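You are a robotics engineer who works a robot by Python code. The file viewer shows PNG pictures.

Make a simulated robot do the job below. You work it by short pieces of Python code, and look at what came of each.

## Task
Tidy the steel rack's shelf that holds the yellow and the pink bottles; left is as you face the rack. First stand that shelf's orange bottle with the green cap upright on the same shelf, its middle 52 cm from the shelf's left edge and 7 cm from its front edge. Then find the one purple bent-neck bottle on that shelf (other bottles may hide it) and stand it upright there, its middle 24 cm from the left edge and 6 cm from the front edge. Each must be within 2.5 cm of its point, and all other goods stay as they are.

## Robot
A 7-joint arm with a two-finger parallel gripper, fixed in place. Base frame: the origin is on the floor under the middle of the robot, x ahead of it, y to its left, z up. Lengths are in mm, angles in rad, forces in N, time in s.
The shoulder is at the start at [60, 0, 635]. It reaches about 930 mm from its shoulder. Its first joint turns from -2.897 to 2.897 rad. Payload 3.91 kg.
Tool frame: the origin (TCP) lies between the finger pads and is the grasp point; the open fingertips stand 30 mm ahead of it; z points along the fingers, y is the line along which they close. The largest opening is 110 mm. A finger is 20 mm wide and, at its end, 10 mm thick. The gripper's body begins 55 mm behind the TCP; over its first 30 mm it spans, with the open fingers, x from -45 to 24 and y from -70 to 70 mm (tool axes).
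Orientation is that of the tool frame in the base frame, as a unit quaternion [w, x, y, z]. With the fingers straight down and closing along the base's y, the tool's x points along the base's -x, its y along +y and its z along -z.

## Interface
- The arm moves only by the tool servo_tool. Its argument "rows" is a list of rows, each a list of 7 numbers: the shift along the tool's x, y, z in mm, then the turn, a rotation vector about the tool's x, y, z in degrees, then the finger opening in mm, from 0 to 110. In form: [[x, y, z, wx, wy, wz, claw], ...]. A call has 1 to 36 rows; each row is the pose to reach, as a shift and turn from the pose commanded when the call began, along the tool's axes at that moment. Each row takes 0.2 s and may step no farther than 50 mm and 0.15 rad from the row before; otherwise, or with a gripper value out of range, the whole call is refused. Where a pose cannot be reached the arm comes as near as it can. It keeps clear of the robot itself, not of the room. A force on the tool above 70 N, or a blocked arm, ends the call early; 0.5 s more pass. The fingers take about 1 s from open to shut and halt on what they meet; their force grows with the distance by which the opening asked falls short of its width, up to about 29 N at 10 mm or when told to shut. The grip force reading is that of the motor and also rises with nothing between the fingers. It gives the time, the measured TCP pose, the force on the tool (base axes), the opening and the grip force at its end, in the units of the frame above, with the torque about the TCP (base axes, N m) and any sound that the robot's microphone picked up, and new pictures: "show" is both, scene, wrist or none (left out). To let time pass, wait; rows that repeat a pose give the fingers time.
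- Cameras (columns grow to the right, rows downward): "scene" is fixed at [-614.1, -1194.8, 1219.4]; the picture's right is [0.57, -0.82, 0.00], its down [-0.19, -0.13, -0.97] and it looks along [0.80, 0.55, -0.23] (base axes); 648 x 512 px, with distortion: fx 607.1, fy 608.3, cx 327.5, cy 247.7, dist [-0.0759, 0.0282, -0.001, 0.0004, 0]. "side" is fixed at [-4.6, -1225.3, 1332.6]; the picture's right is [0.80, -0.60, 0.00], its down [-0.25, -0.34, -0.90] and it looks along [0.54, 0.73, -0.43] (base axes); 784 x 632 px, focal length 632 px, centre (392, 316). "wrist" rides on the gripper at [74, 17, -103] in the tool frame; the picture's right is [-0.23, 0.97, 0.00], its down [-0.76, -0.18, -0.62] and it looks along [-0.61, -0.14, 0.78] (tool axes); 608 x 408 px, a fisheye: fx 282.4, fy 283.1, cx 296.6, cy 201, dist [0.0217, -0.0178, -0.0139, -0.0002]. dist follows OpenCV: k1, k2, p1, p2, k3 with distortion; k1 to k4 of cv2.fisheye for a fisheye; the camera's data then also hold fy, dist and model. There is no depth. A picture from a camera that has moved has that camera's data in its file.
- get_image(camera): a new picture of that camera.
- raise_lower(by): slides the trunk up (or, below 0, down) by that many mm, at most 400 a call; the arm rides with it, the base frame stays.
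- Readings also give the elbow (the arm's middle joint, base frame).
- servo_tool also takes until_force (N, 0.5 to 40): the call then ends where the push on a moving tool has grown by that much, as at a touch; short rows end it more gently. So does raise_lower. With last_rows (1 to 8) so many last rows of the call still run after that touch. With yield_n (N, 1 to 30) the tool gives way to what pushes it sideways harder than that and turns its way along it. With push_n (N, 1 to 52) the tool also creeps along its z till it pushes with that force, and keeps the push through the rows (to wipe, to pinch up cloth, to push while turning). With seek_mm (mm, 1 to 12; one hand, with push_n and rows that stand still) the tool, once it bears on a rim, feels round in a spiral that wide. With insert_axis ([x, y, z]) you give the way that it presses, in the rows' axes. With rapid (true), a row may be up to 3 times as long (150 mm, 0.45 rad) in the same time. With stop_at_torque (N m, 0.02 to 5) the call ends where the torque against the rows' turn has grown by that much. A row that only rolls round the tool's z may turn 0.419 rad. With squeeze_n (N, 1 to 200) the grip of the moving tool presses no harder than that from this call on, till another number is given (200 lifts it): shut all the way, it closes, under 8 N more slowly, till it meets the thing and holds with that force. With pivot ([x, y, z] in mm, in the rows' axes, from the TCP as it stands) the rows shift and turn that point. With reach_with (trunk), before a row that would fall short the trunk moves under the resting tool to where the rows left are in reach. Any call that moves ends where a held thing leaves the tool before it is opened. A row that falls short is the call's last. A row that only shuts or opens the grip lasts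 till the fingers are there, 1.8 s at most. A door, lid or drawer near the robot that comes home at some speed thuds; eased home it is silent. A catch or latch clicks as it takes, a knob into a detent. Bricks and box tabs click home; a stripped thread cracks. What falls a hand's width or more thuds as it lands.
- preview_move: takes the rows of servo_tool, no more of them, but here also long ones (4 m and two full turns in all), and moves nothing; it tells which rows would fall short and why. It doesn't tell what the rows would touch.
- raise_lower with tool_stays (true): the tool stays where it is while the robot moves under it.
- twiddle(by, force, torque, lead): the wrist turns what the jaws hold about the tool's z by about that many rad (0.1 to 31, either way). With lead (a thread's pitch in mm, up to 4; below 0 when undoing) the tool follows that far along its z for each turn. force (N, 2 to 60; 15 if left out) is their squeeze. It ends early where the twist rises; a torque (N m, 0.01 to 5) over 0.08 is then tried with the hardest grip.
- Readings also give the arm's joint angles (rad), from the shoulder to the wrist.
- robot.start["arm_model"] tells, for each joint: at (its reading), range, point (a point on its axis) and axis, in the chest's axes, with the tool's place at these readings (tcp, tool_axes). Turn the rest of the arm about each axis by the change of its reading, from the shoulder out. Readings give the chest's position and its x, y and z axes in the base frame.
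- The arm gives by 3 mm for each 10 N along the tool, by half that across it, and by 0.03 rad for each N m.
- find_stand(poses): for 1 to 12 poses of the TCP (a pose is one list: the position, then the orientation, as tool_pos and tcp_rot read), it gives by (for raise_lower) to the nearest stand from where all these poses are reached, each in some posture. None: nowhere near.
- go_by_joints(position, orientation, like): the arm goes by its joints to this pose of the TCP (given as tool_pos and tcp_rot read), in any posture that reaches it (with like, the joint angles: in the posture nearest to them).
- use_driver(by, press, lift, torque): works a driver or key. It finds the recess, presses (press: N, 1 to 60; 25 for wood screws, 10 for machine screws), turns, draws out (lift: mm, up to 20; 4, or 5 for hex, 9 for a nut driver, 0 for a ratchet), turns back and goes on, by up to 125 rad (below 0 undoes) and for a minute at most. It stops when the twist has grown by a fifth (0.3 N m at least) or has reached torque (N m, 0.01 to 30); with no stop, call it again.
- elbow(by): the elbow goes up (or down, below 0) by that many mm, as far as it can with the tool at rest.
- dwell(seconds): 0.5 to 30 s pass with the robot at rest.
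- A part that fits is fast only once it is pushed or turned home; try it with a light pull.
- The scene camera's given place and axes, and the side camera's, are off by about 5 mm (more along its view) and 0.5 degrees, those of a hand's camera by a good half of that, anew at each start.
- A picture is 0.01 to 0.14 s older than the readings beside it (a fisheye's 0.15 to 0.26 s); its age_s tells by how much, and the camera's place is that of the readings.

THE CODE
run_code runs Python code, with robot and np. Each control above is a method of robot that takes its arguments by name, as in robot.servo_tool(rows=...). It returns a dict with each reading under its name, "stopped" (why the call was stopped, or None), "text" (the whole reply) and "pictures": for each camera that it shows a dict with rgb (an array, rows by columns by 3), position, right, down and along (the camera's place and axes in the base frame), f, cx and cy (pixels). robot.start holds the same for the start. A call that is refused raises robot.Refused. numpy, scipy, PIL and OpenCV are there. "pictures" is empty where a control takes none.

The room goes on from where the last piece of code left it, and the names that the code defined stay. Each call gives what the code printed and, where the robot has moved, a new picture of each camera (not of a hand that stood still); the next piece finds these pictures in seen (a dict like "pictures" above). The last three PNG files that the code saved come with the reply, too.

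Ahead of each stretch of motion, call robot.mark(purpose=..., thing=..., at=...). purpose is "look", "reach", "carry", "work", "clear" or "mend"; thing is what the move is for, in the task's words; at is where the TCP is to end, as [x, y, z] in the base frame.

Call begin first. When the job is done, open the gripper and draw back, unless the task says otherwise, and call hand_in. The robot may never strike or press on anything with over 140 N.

Request:
begin()

```text
The code runs in /workdir/runs/start0.
time: 0.0
tool_pos: [330.6, 43.7, 980.9]
tcp_rot: [0.0, 0.0, 1.0, -0.001]
wrist_force: [-0.3, 0.4, 0.2]
moment: [-0.06, 0.01, -0.03]
width: 109.8
grasp_force: 0.0
joint angles: [-0.091, -0.171, 0.047, 1.321, 0.009, 1.991, 0.141]
elbow: [35.1, -0.1, 1011.5]
trunk travel left (down, up): [-190.0, 0.0]
chest position: [-0.9, 0.1, 635.3]
chest axes: [[1.0, -0.0002, -0.0004], [0.0002, 1.0, -0.0012], [0.0004, 0.0012, 1.0]]
at 0 s; pictures: scene, wrist, side
```

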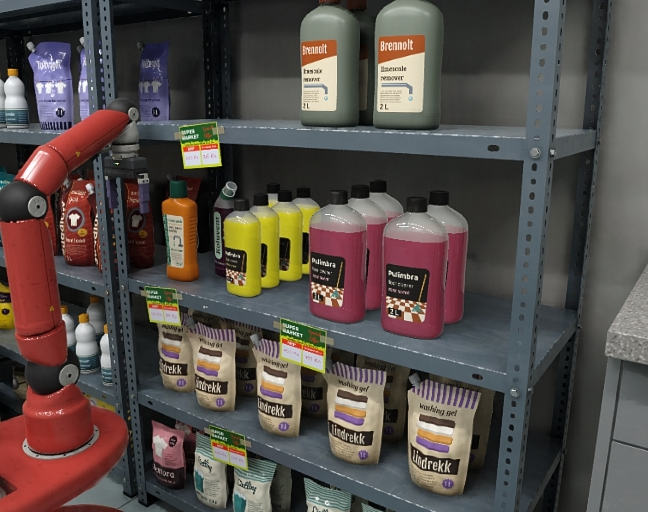

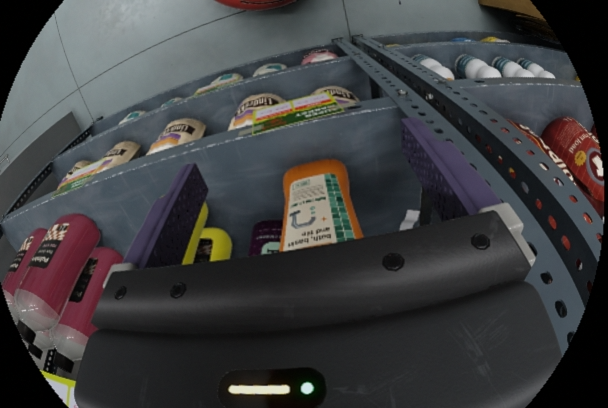

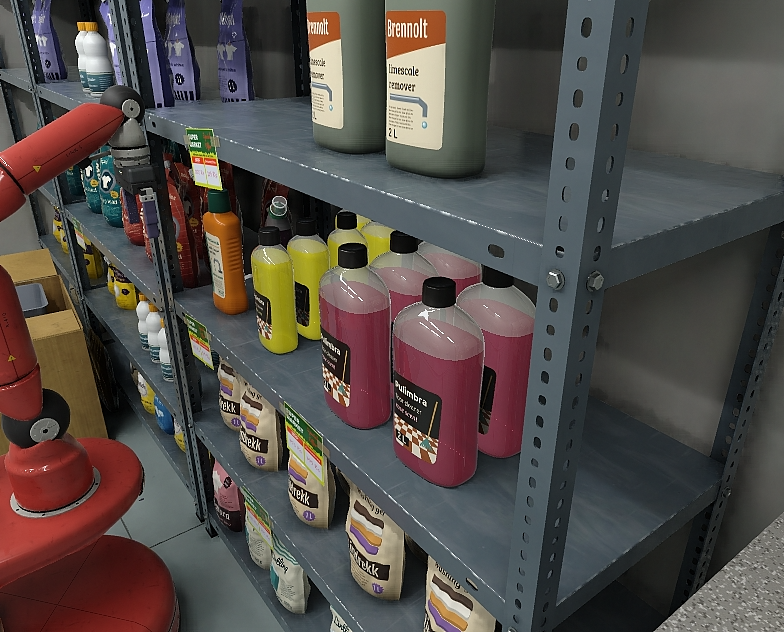

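```python
import cv2, json
from PIL import Image
st=robot.start
print(st.keys())
print(st['arm_model'])
P0=st['pictures']
for k,p in P0.items():
    print(k,{a:(b if a!='rgb' else b.shape) for a,b in p.items()})
def up(p,box,s,name):
    im=p['rgb'] if isinstance(p,dict) else p
    x0,y0,x1,y1=box
    c=cv2.resize(np.ascontiguousarray(im[y0:y1,x0:x1]),None,fx=s,fy=s,interpolation=cv2.INTER_CUBIC)
    Image.fromarray(c).save(name)
up(P0['scene'],(0,0,648,512),2,'a.png')
up(P0['side'],(0,0,784,632),2,'b.png')
up(P0['wrist'],(0,0,608,408),2.5,'c.png')
```

```text
dict_keys(['stopped', 'text', 'time', 'tool_pos', 'tcp_rot', 'wrist_force', 'moment', 'width', 'grasp_force', 'joint angles', 'elbow', 'trunk travel left (down, up)', 'chest position', 'chest axes', 'pictures', 'arm_model'])
{'at': [-0.09041, -0.17104, 0.04695, 1.32174, 0.00908, 1.99072, 0.14067], 'range': [[-2.86234, 2.86234], [-1.46608, 2.05949], [-2.56563, 2.56563], [0.03491, 2.56563], [-2.86234, 2.86234], [-2.00713, 2.00713], [-3.00197, 3.00197]], 'point': [[59.8, -0.6, -167.3], [59.7, -0.8, 0.2], [40.6, -2.6, 110.9], [33.2, -1.8, 375.6], [117.8, 10.3, 455.5], [330.2, 40.2, 551.4], [330.2, 40.3, 481.4]], 'axis': [[0.0004, 0.0012, -1.0], [-0.0903, 0.9959, 0.0012], [-0.17, -0.0166, 0.9853], [-0.1363, 0.9906, -0.0068], [0.904, 0.1272, 0.4082], [-0.1399, 0.9902, 0.0014], [0.0004, 0.0015, -1.0]], 'slides': [False, False, False, False, False, False, False], 'tcp': [330.3, 40.5, 346.4], 'tool_axes': [[-1.0, 0.0003, -0.0004], [0.0003, 1.0, 0.0015], [0.0004, 0.0015, -1.0]]}
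scene {'position': array([ -614.1, -1194.8,  1219.4]), 'right': array([ 0.5672, -0.8236,  0.    ]), 'down': array([-0.1894, -0.1305, -0.9732]), 'along': array([ 0.8015,  0.552 , -0.23  ]), 'f': 607.1, 'cx': 327.5, 'cy': 247.7, 'fy': 608.3, 'dist': array([-0.0759,  0.0282, -0.001 ,  0.0004,  0.    ]), 'model': 'radial', 'age_s': 0.047, 'rgb': (512, 648, 3)}
wrist {'position': array([ 258.4,   60.5, 1082.9]), 'right': array([ 0.2266,  0.974 , -0.0015]), 'down': array([ 0.7622, -0.1763,  0.6228]), 'along': array([ 0.6064, -0.1423, -0.7823]), 'f': 282.4, 'cx': 296.6, 'cy': 201.0, 'fy': 283.1, 'dist': array([ 0.0217, -0.0178, -0.0139, -0.0002]), 'model': 'fisheye', 'age_s': 0.216, 'rgb': (408, 608, 3)}
side {'position': array([   -4.6, -1225.3,  1332.6]), 'right': array([ 0.8021, -0.5972,  0.    ]), 'down': array([-0.2546, -0.342 , -0.9046]), 'along': array([ 0.5402,  0.7256, -0.4263]), 'f': 631.9, 'cx': 392.0, 'cy': 316.0, 'age_s': 0.037, 'rgb': (632, 784, 3)}
at 0 s; pictures: a.png, b.png, c.png
```

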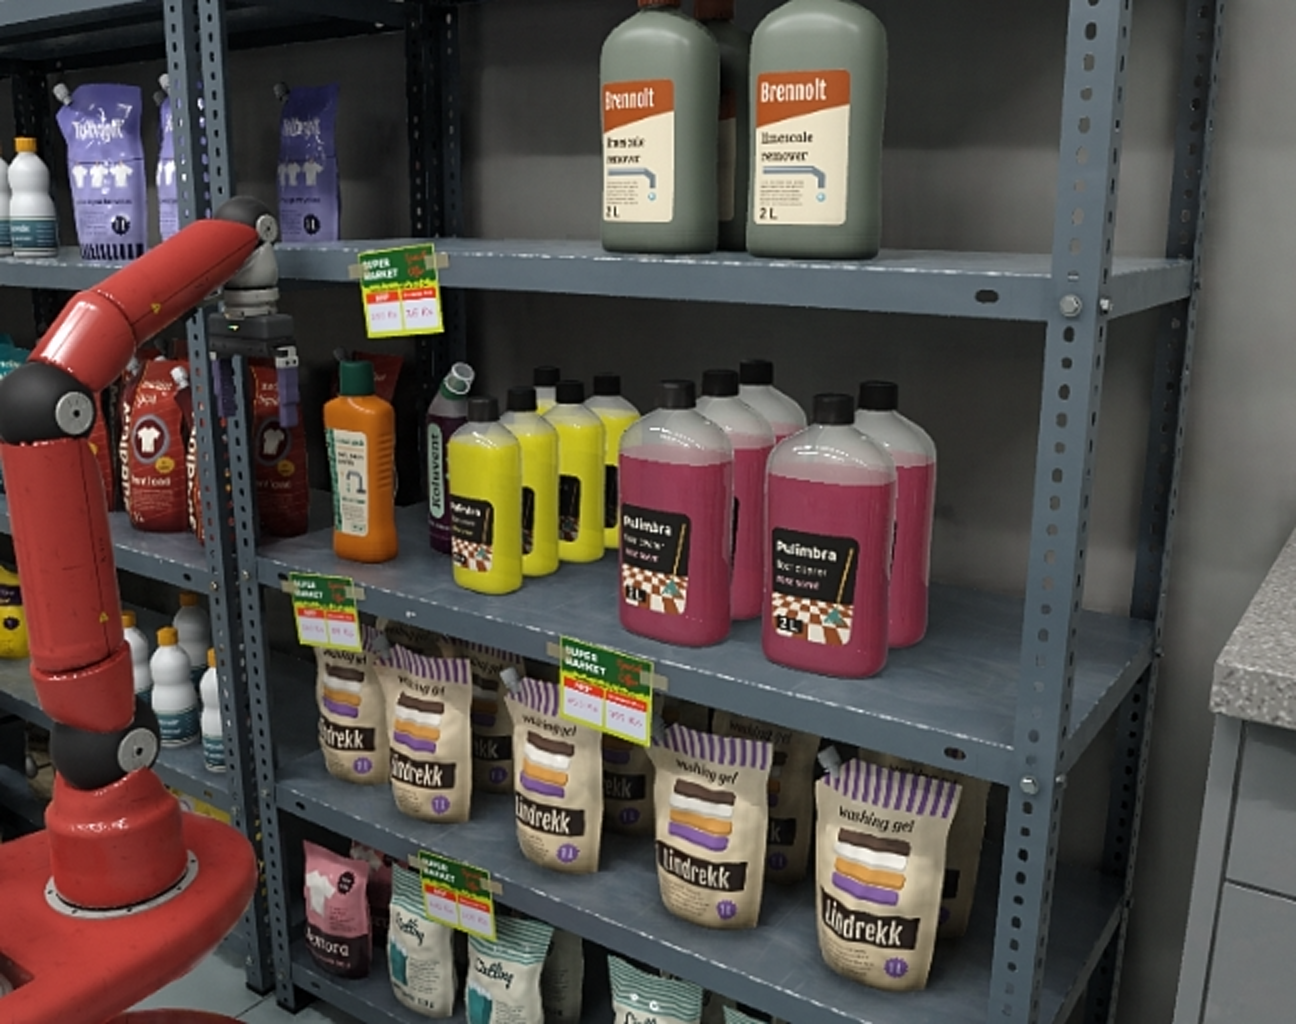

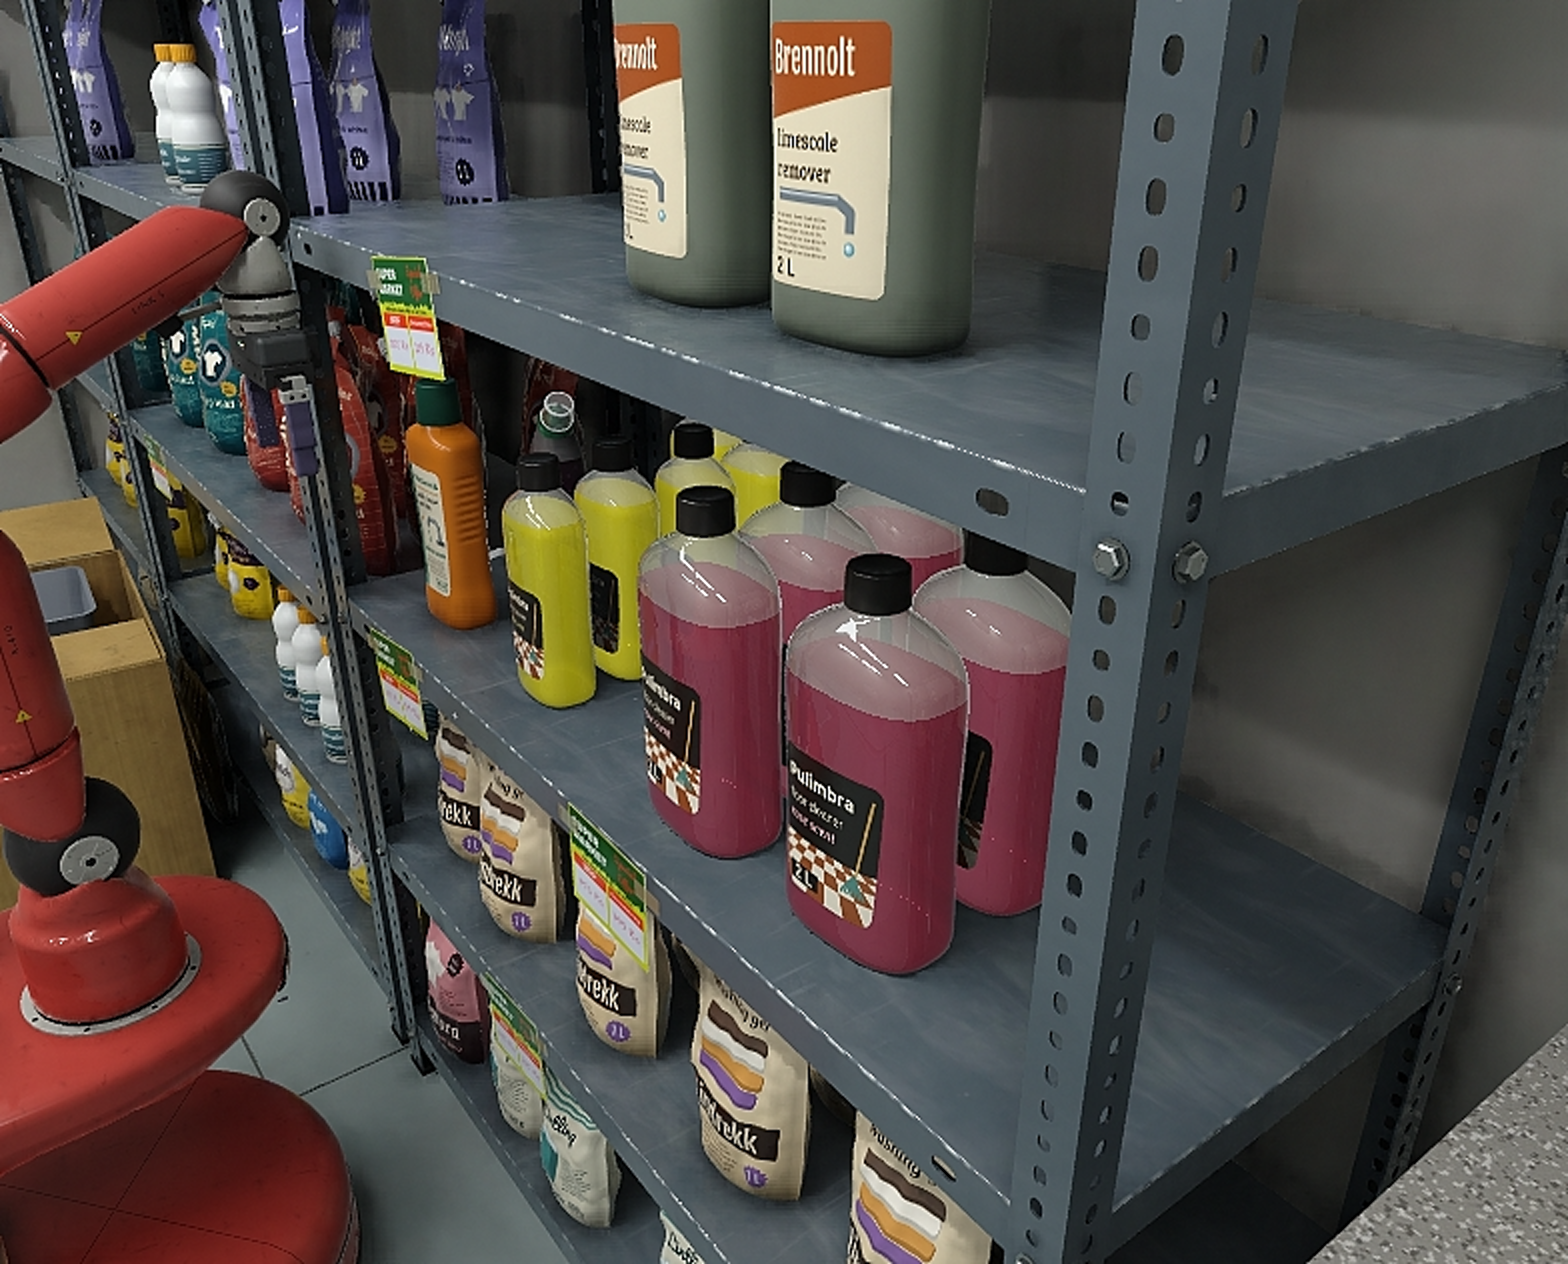

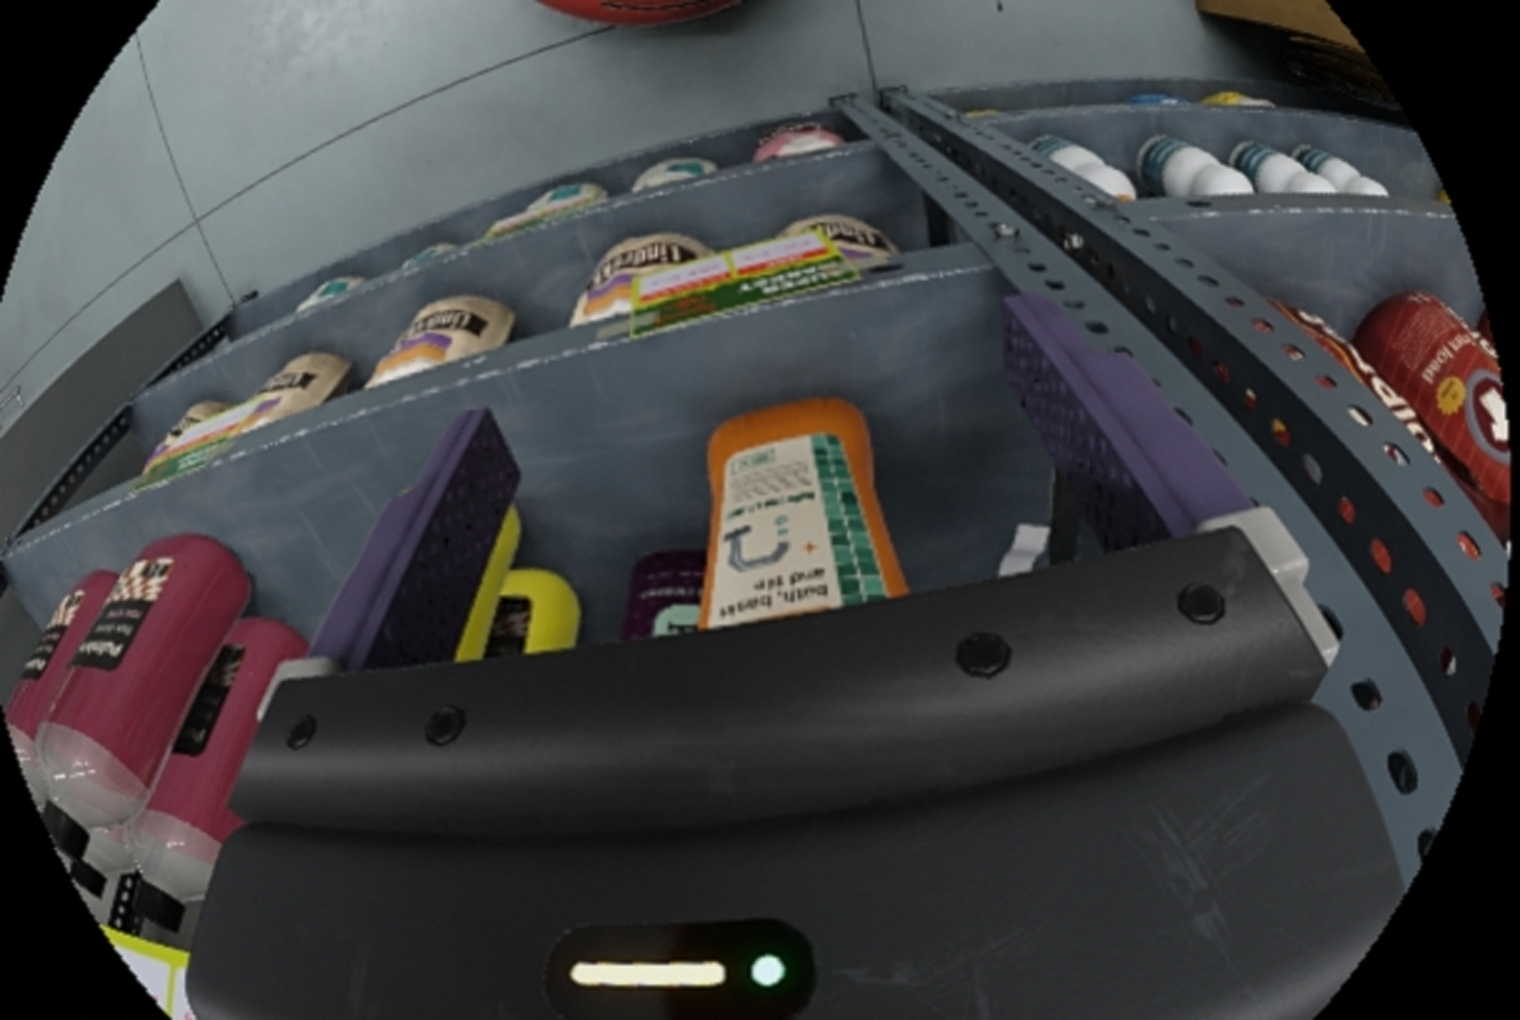

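```python
from scipy.spatial.transform import Rotation as Rot
from scipy.optimize import least_squares
np.set_printoptions(precision=3,suppress=True,linewidth=160)
def Kd(p):
    K=np.array([[p['f'],0,p['cx']],[0,p.get('fy',p['f']),p['cy']],[0,0,1.]])
    return K,np.array(p.get('dist',np.zeros(5)),float)
def Rc(p): return np.array([p['right'],p['down'],p['along']],float).T
def ray(p,uv):
    K,d=Kd(p); a=np.array(uv,float).reshape(1,1,2)
    if p.get('model')=='fisheye':
        x=(uv[0]-K[0,2])/K[0,0]; y=(uv[1]-K[1,2])/K[1,1]; td=np.hypot(x,y); t=td
        for i in range(30):
            f=t*(1+d[0]*t**2+d[1]*t**4+d[2]*t**6+d[3]*t**8)-td
            t-=f/(1+3*d[0]*t**2+5*d[1]*t**4+7*d[2]*t**6+9*d[3]*t**8)
        v=np.array([np.sin(t)*x/max(td,1e-9),np.sin(t)*y/max(td,1e-9),np.cos(t)])
    else:
        n=cv2.undistortPoints(a,K,d).ravel(); v=np.array([n[0],n[1],1.])
    v=Rc(p)@v
    return np.array(p['position'],float),v/np.linalg.norm(v)
def proj(p,X):
    X=np.atleast_2d(np.array(X,float)); K,d=Kd(p)
    c=(X-np.array(p['position']))@Rc(p)
    if p.get('model')=='fisheye':
        r=np.hypot(c[:,0],c[:,1]); t=np.arctan2(r,c[:,2]); td=t*(1+d[0]*t**2+d[1]*t**4+d[2]*t**6+d[3]*t**8)
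        o=np.stack([K[0,0]*td*c[:,0]/r+K[0,2],K[1,1]*td*c[:,1]/r+K[1,2]],1)
        o[t>1.25]=np.nan
        return o
    return cv2.projectPoints(c.reshape(-1,1,3),np.zeros(3),np.zeros(3),K,d)[0].reshape(-1,2)
def tri(*obs):
    A=np.zeros((3,3));b=np.zeros(3);rs=[]
    for p,uv in obs:
        o,v=ray(p,uv);M=np.eye(3)-np.outer(v,v);A+=M;b+=M@o;rs.append((o,M))
    X=np.linalg.solve(A,b)
    return X,[round(float(np.linalg.norm(M@(X-o))),1) for o,M in rs]
def onplane(p,uv,ax,val):
    o,v=ray(p,uv); return o+v*(val-o[ax])/v[ax]
def grid(p,box,s,name,step=10,gain=1.0,pts=None):
    im=p['rgb'] if isinstance(p,dict) else p
    x0,y0,x1,y1=box
    c=cv2.resize(np.ascontiguousarray(im[y0:y1,x0:x1]),None,fx=s,fy=s,interpolation=cv2.INTER_CUBIC)
    if gain!=1: c=(255*(c/255.)**(1/gain)).astype(np.uint8)
    for x in range((x0+step-1)//step*step,x1,step):
        X=int((x-x0+.5)*s); cv2.line(c,(X,0),(X,8),(255,255,0),1); cv2.putText(c,str(x),(X-12,20),0,.4,(255,255,0),1)
        for y in range((y0+step-1)//step*step,y1,step):
            cv2.circle(c,(X,int((y-y0+.5)*s)),1,(0,255,255),-1)
    for y in range((y0+step-1)//step*step,y1,step):
        Y=int((y-y0+.5)*s); cv2.line(c,(0,Y),(8,Y),(255,255,0),1); cv2.putText(c,str(y),(10,Y+4),0,.4,(255,255,0),1)
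    if pts is not None:
        for u,v in proj(p,pts):
            if np.isfinite(u) and abs(u)<5000 and abs(v)<5000: cv2.circle(c,(int((u-x0+.5)*s),int((v-y0+.5)*s)),1,(255,0,0),-1)
    Image.fromarray(c).save(name)
# average several still pictures
def avg(cam,n=6):
    ps=[robot.get_image(camera=cam)['pictures'][cam] for i in range(n)]
    p=dict(ps[-1]); p['rgb']=np.mean([q['rgb'].astype(float) for q in ps],0).round().astype(np.uint8); return p
S0=avg('scene');D0=avg('side');W0=avg('wrist')
grid(S0,(100,160,320,340),6,'a.png',gain=1.4)
grid(D0,(150,170,370,380),6,'b.png',gain=1.4)
grid(W0,(230,60,480,270),6,'c.png',gain=1.4)
```

```text
at 0 s; pictures: a.png, b.png, c.png
```

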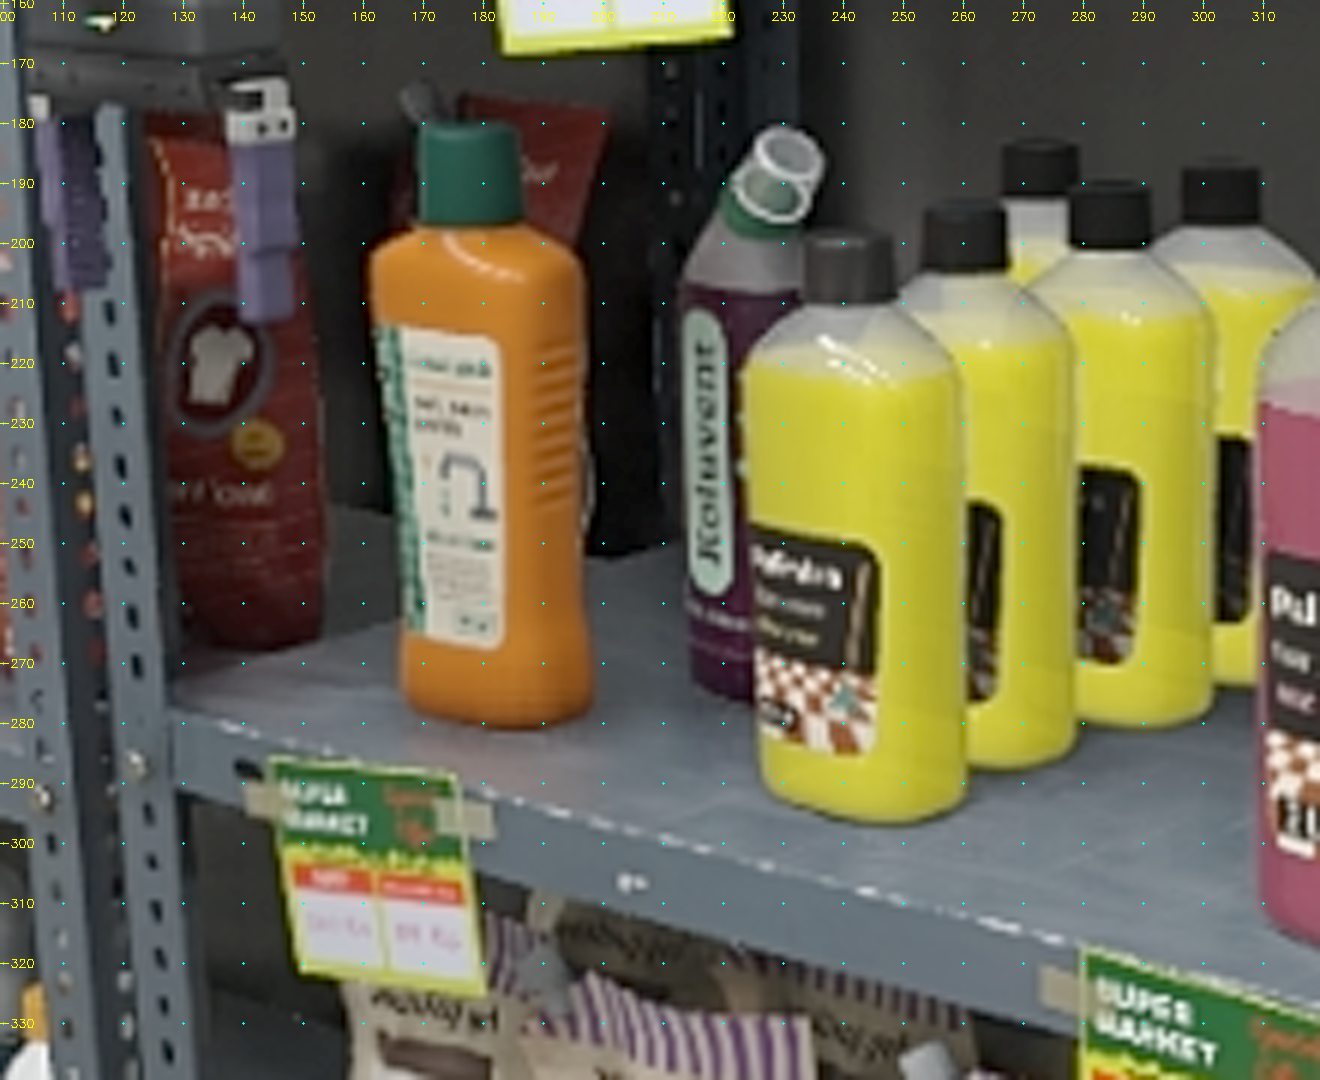

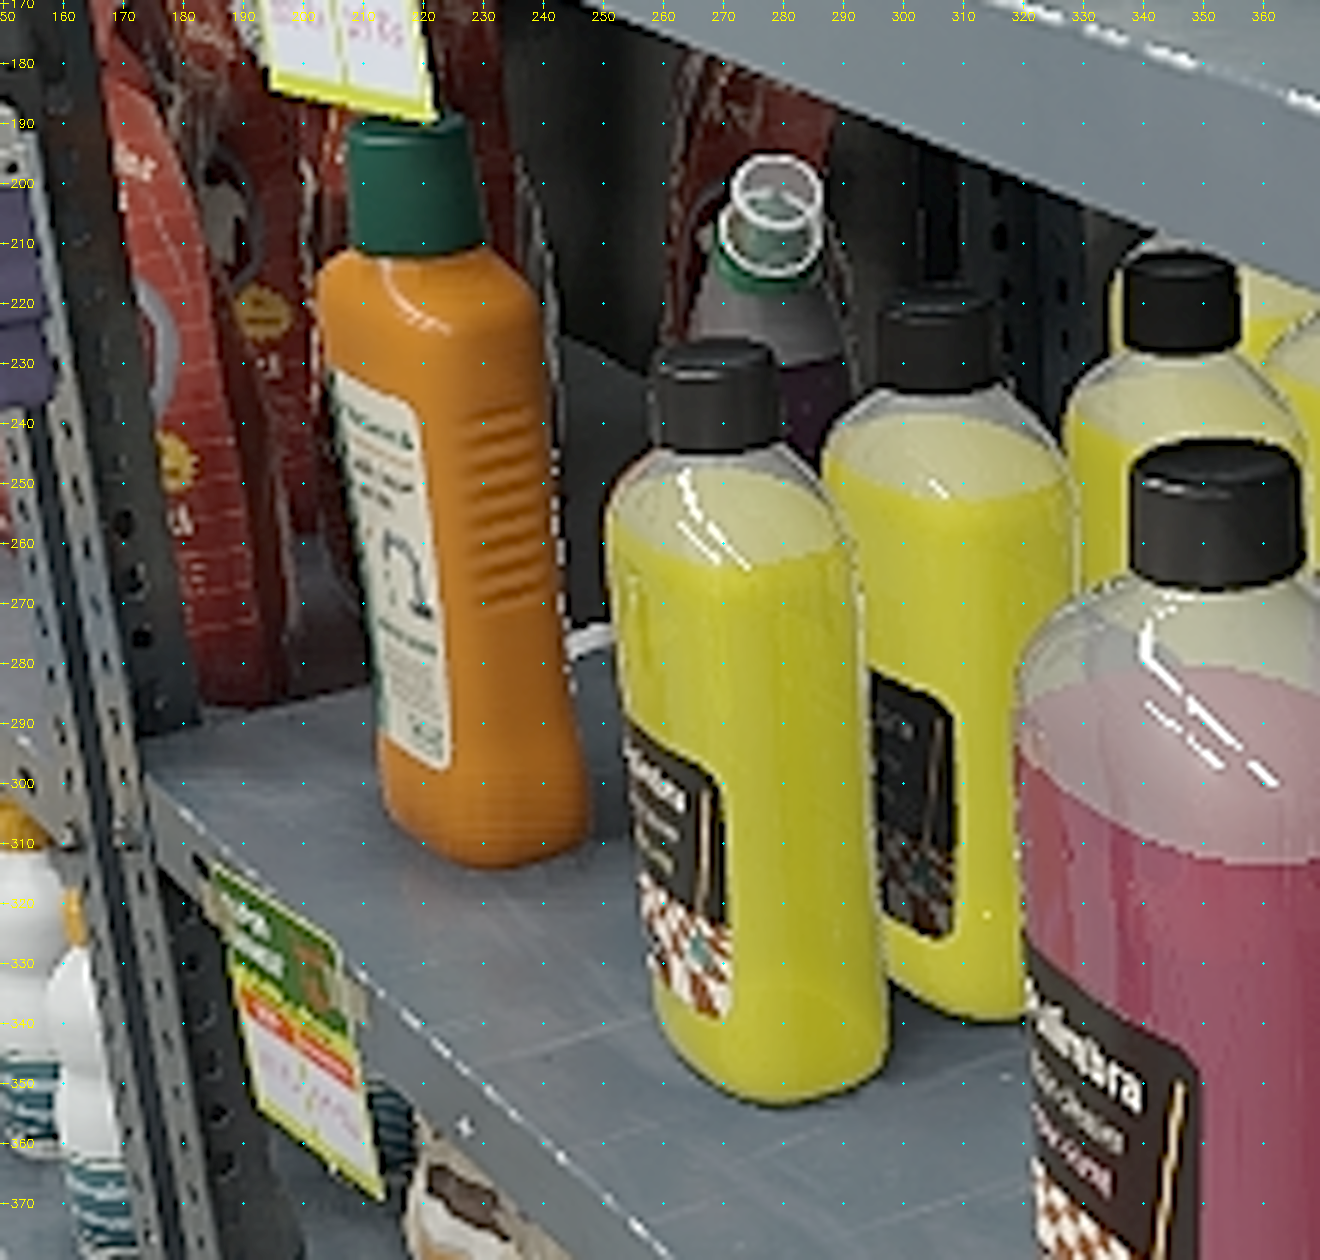

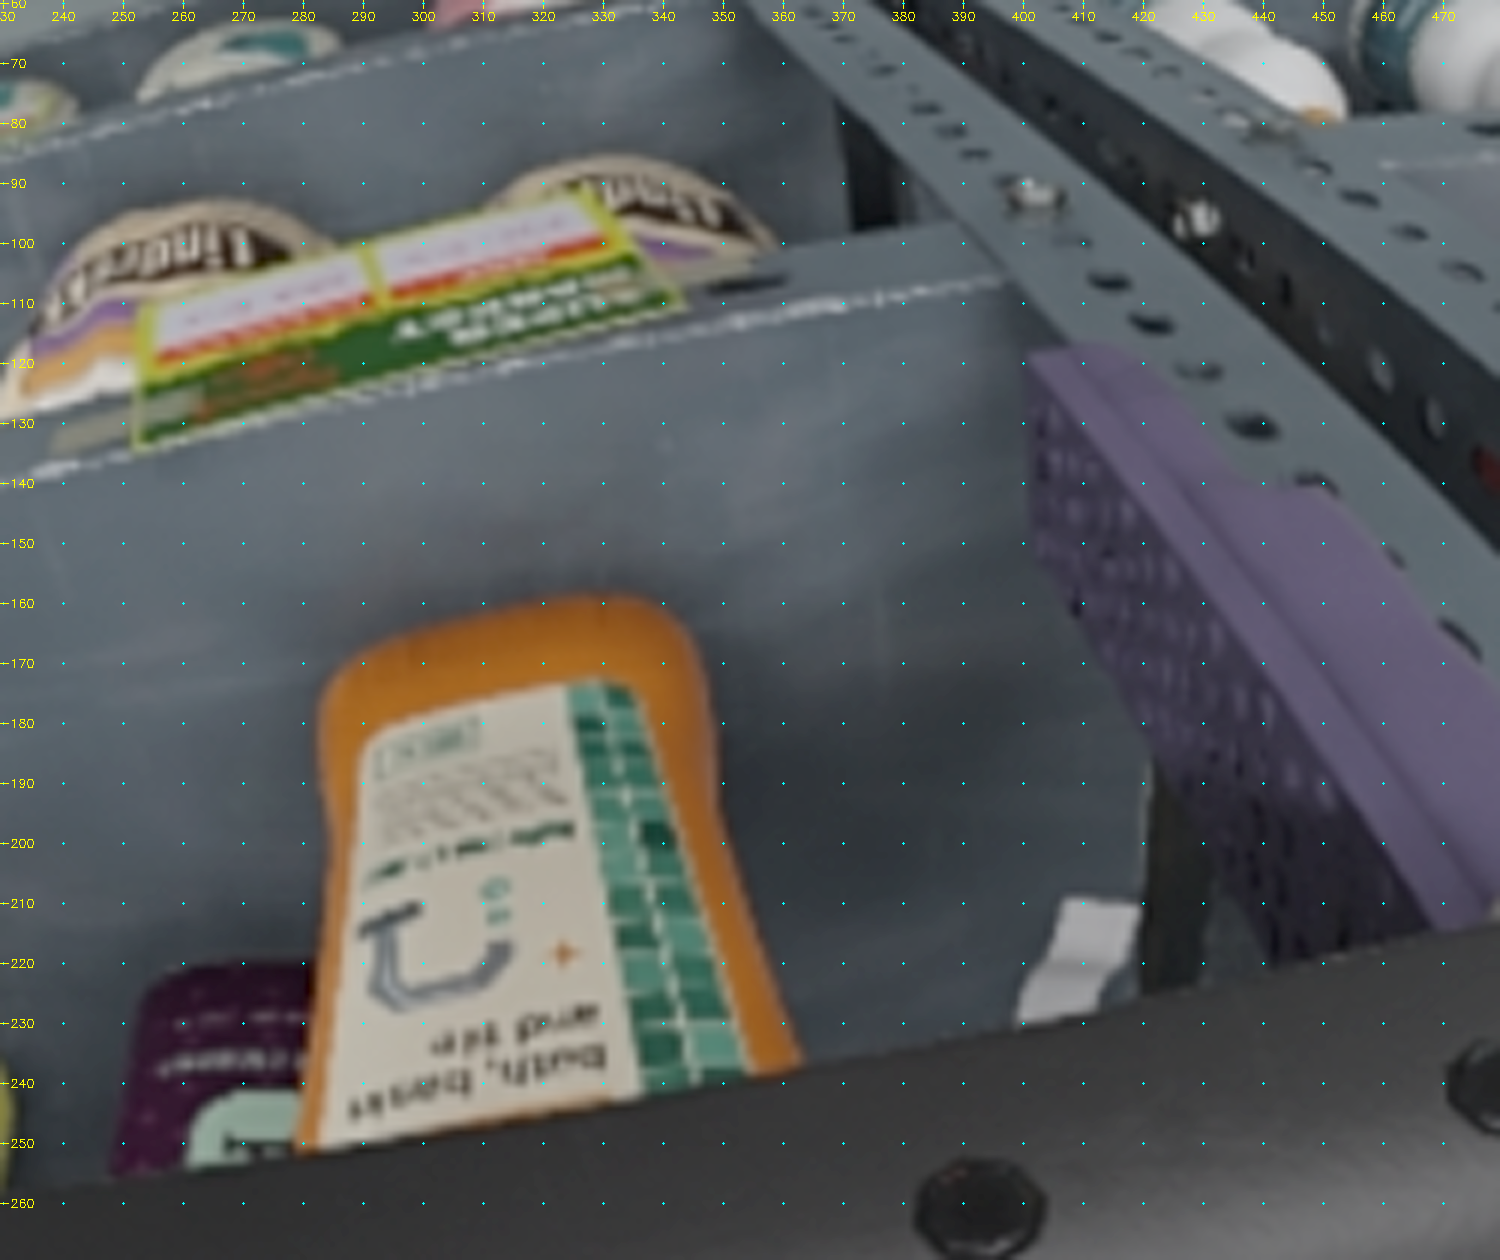

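```python
grid(S0,(260,130,600,420),4,'a.png',gain=1.4)
grid(D0,(260,220,640,632),4,'b.png',gain=1.4)
grid(W0,(0,110,250,408),5,'c.png',gain=1.4)
print('tag1 TL',tri((S0,(144.5,285.7)),(D0,(184.7,313)),(W0,(343.7,110.7))))
print('tag1 TR',tri((S0,(175.5,288.3)),(D0,(205.5,326.5)),(W0,(251.5,134.7))))
print('tag1 BR',tri((S0,(180.7,325.2)),(D0,(213.5,369.7)),(W0,(252.5,109.3))))
print('tag1 BL',tri((S0,(149.5,321.7)),(D0,(192.5,354)),(W0,(328,90))))
print('bolt L',tri((S0,(122.3,286.8)),(D0,(169.5,309)),(W0,(402,92))))
print('orange cap top',tri((S0,(177.3,180.5)),(D0,(217.3,190.3))))
print('yellow1 cap top',tri((S0,(240.8,199)),(D0,(268.3,228.8))))
print('yellow2 cap top',tri((S0,(260.2,194)),(D0,(305.3,219.5))))
print('yellow3 cap top',tri((S0,(284.5,190.5)),(D0,(346,213.8))))
print('purple tip',tri((S0,(231,185)),(D0,(279,201))))
print('top tag BR',tri((S0,(221.5,165.5)),(D0,(222,190))))
print('top tag BL',tri((S0,(183.3,168.7)),(D0,(194.5,184))))
```

```text
tag1 TL (array([391.436,  91.096, 739.627]), [8.0, 8.0, 3.0])
tag1 TR (array([393.022, -30.658, 753.278]), [7.8, 8.1, 1.9])
tag1 BR (array([392.072, -43.266, 654.912]), [8.4, 8.4, 0.9])
tag1 BL (array([391.224,  80.635, 639.131]), [8.3, 8.0, 2.7])
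bolt L (array([383.733, 176.53 , 721.994]), [10.0, 9.5, 4.3])
orange cap top (array([ 479.588,   38.988, 1016.152]), [8.3, 8.3])
yellow1 cap top (array([ 482.473, -184.236,  986.914]), [6.8, 6.8])
yellow2 cap top (array([ 564.921, -176.244,  988.41 ]), [7.2, 7.2])
yellow3 cap top (array([ 649.618, -188.941,  988.388]), [7.5, 7.5])
purple tip (array([ 560.93 ,  -78.191, 1004.647]), [7.4, 7.4])
top tag BR (array([ 392.249, -210.676, 1077.823]), [6.6, 6.6])
top tag BL (array([ 391.427,  -83.269, 1063.578]), [6.5, 6.5])
at 0 s; pictures: a.png, b.png, c.png
```

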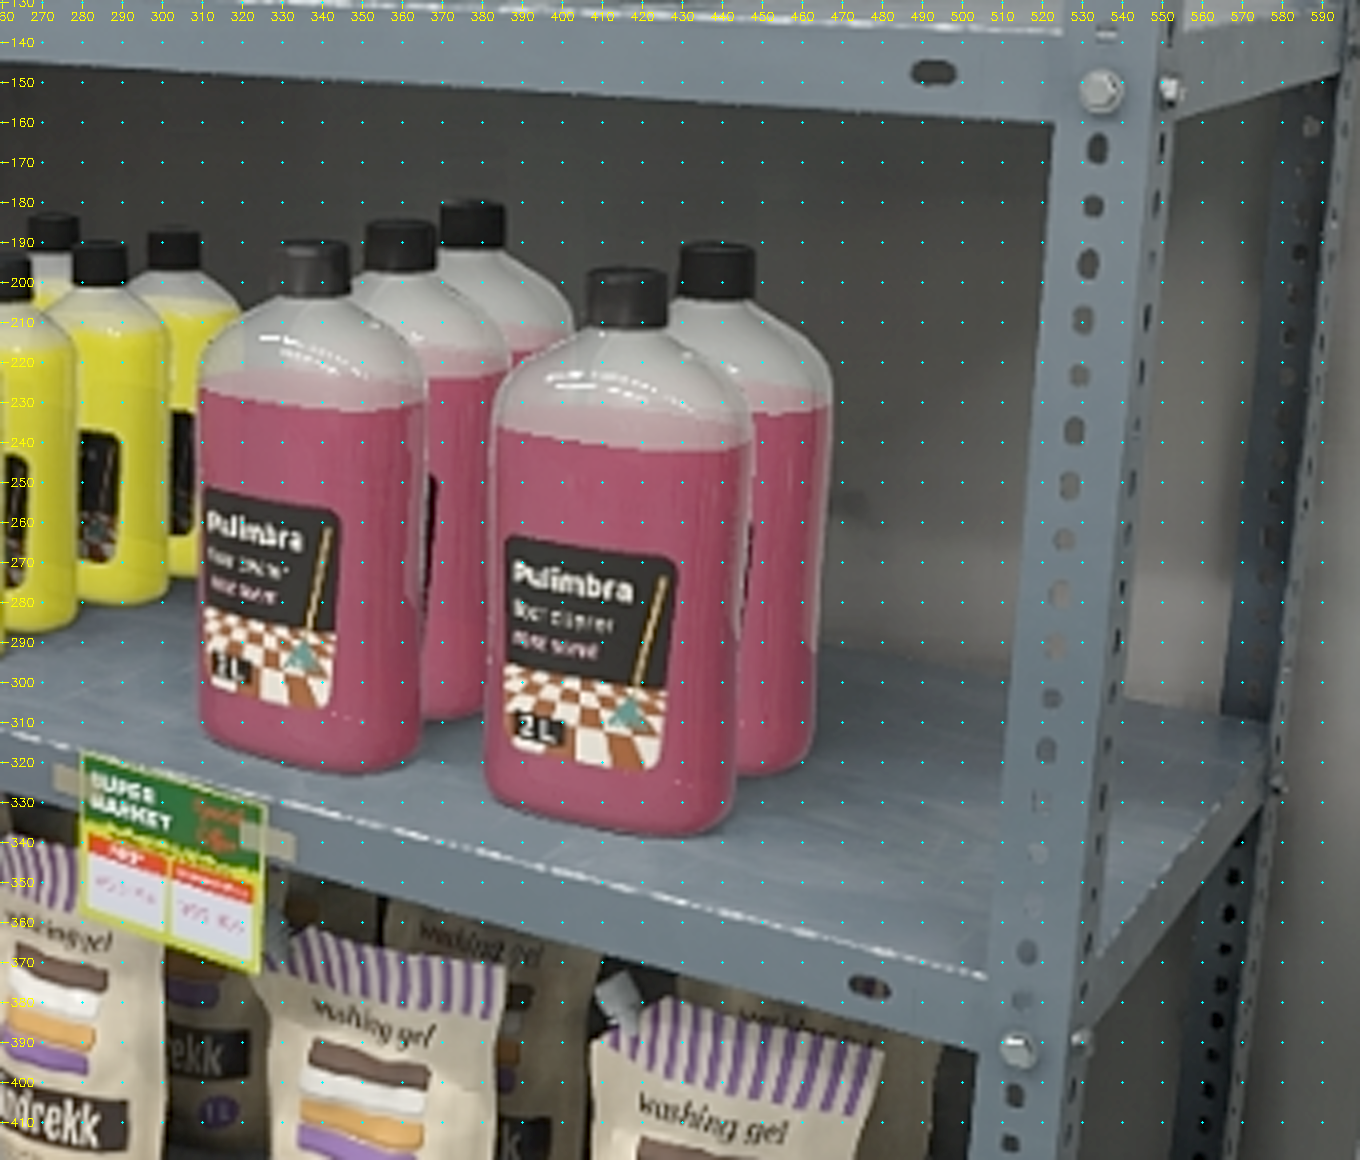

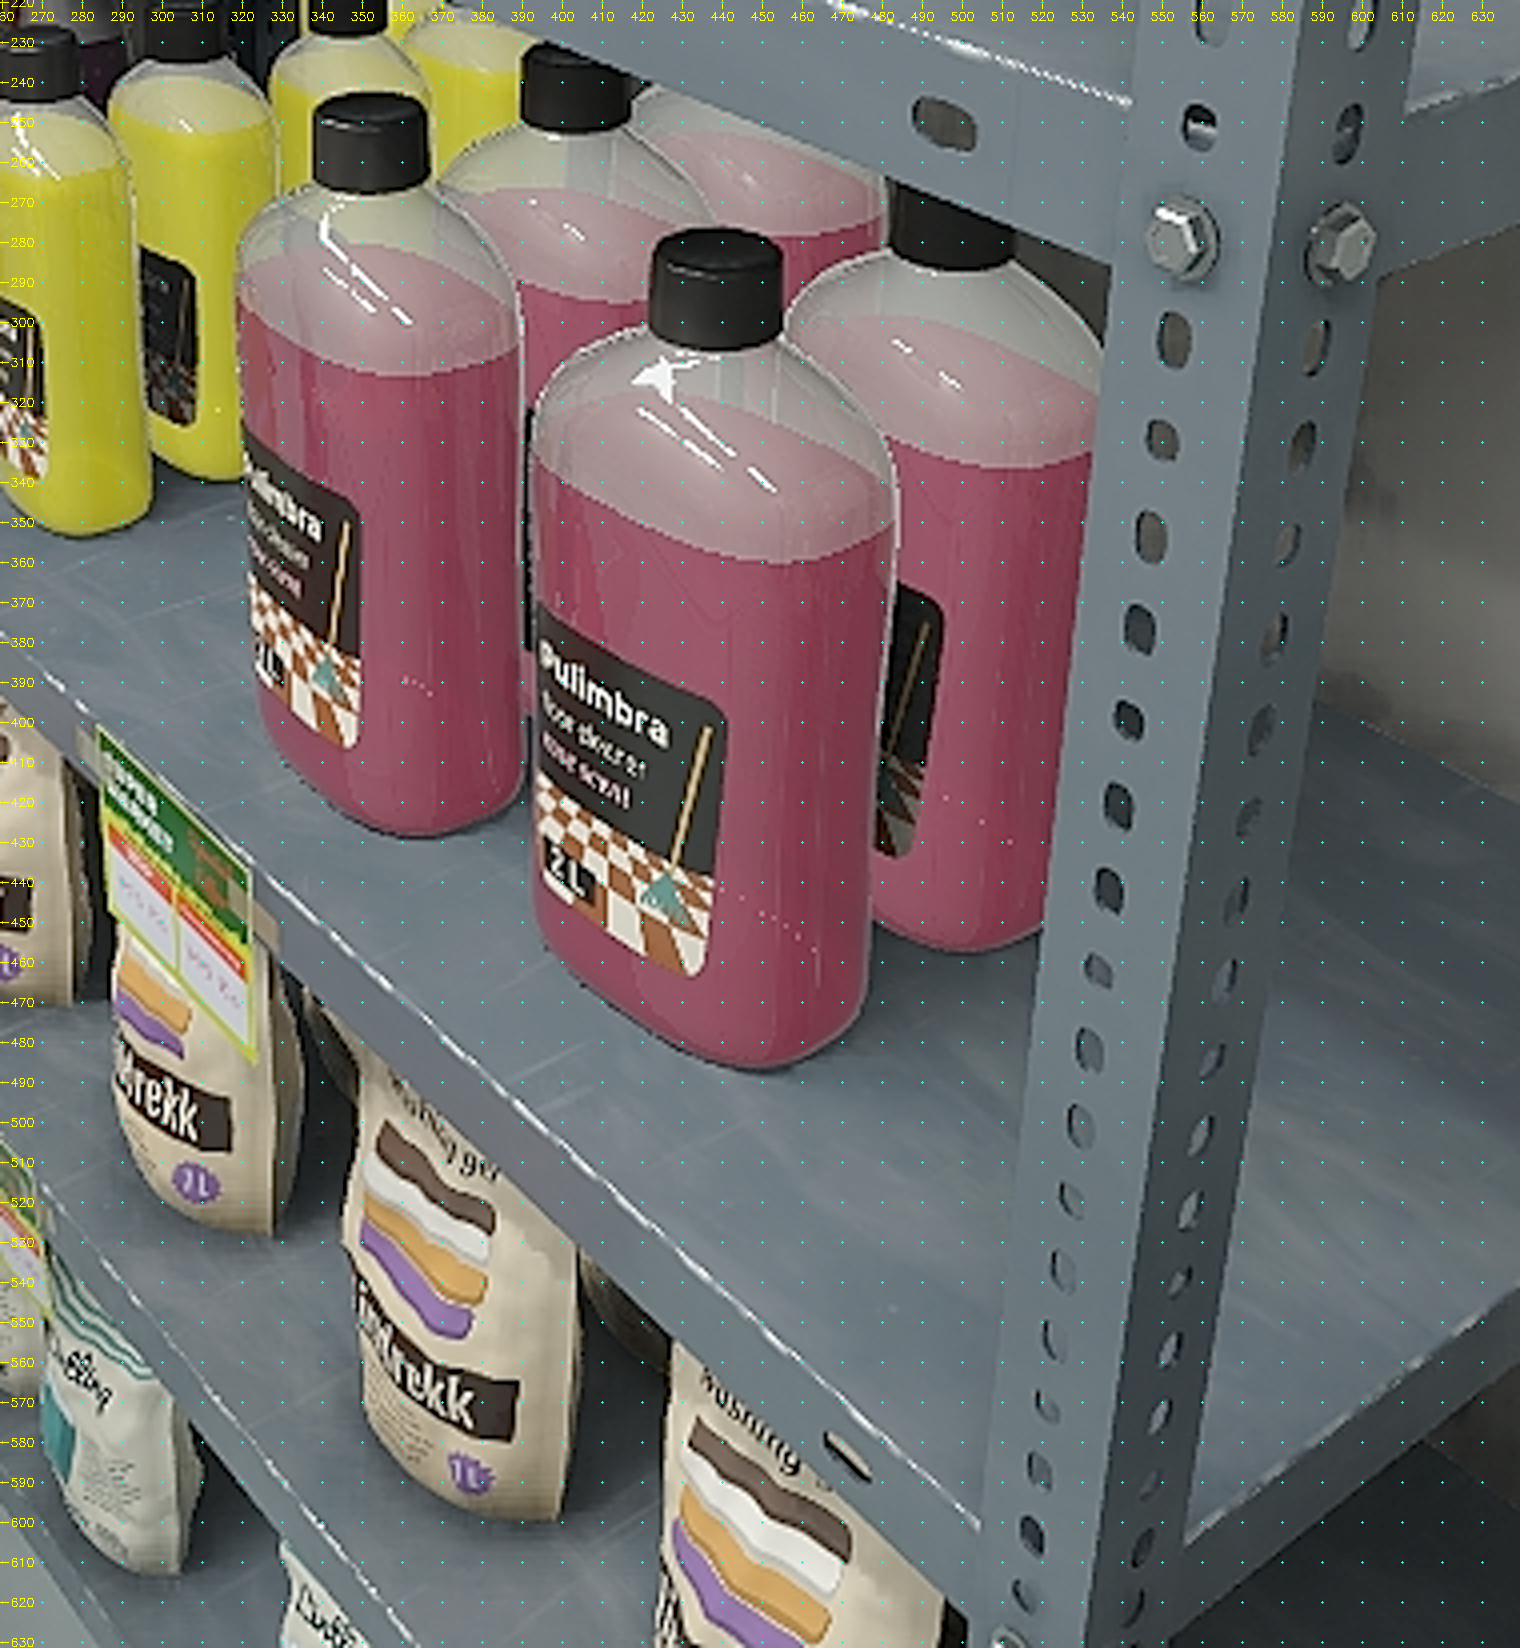

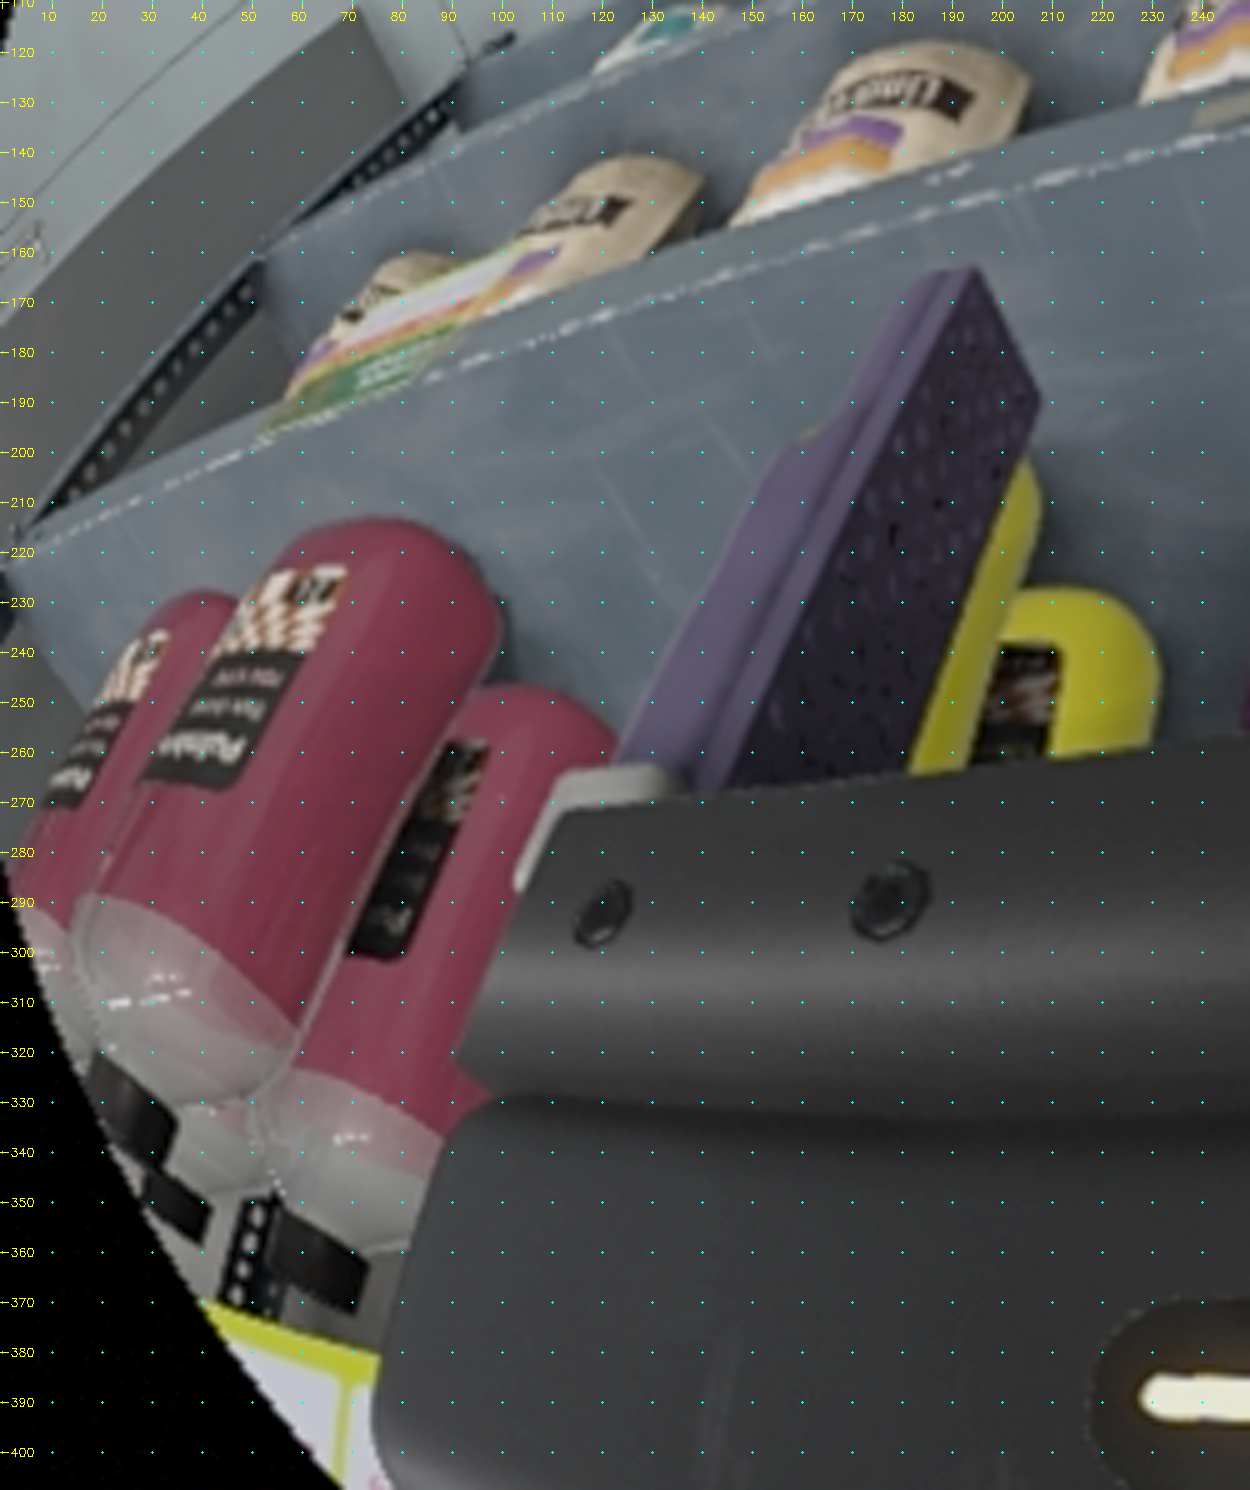

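```python
am=st['arm_model']; chest=np.array(st['chest position']); CA=np.array(st['chest axes']).T
jp=np.array([chest+CA@np.array(p) for p in am['point']]); print(jp, chest+CA@np.array(am['tcp']))
def q2R(q): return Rot.from_quat([q[1],q[2],q[3],q[0]]).as_matrix()
def R2q(R):
    q=Rot.from_matrix(R).as_quat(); return [float(q[3]),float(q[0]),float(q[1]),float(q[2])]
R0=q2R(st['tcp_rot']);T0=np.array(st['tool_pos'])
tips=np.array([T0+R0@np.array([a,b,30]) for a in(-10,10) for b in(-65,-55,55,65)])
pts=np.vstack([jp,tips])
grid(S0,(70,80,190,230),9,'a.png',gain=1.5,pts=pts)
grid(D0,(80,75,200,250),8,'b.png',gain=1.5,pts=pts)
grid(W0,(140,20,480,230),4,'c.png',gain=1.5,pts=pts)
```

```text
[[  58.833   -0.713  467.977]
 [  58.8     -0.712  635.477]
 [  39.744   -2.375  746.187]
 [  32.45    -1.256 1010.889]
 [ 117.084   10.923 1090.741]
 [ 329.529   40.896 1186.52 ]
 [ 329.501   40.912 1116.52 ]] [329.547  40.95  981.519]
at 0 s; pictures: a.png, b.png, c.png
```

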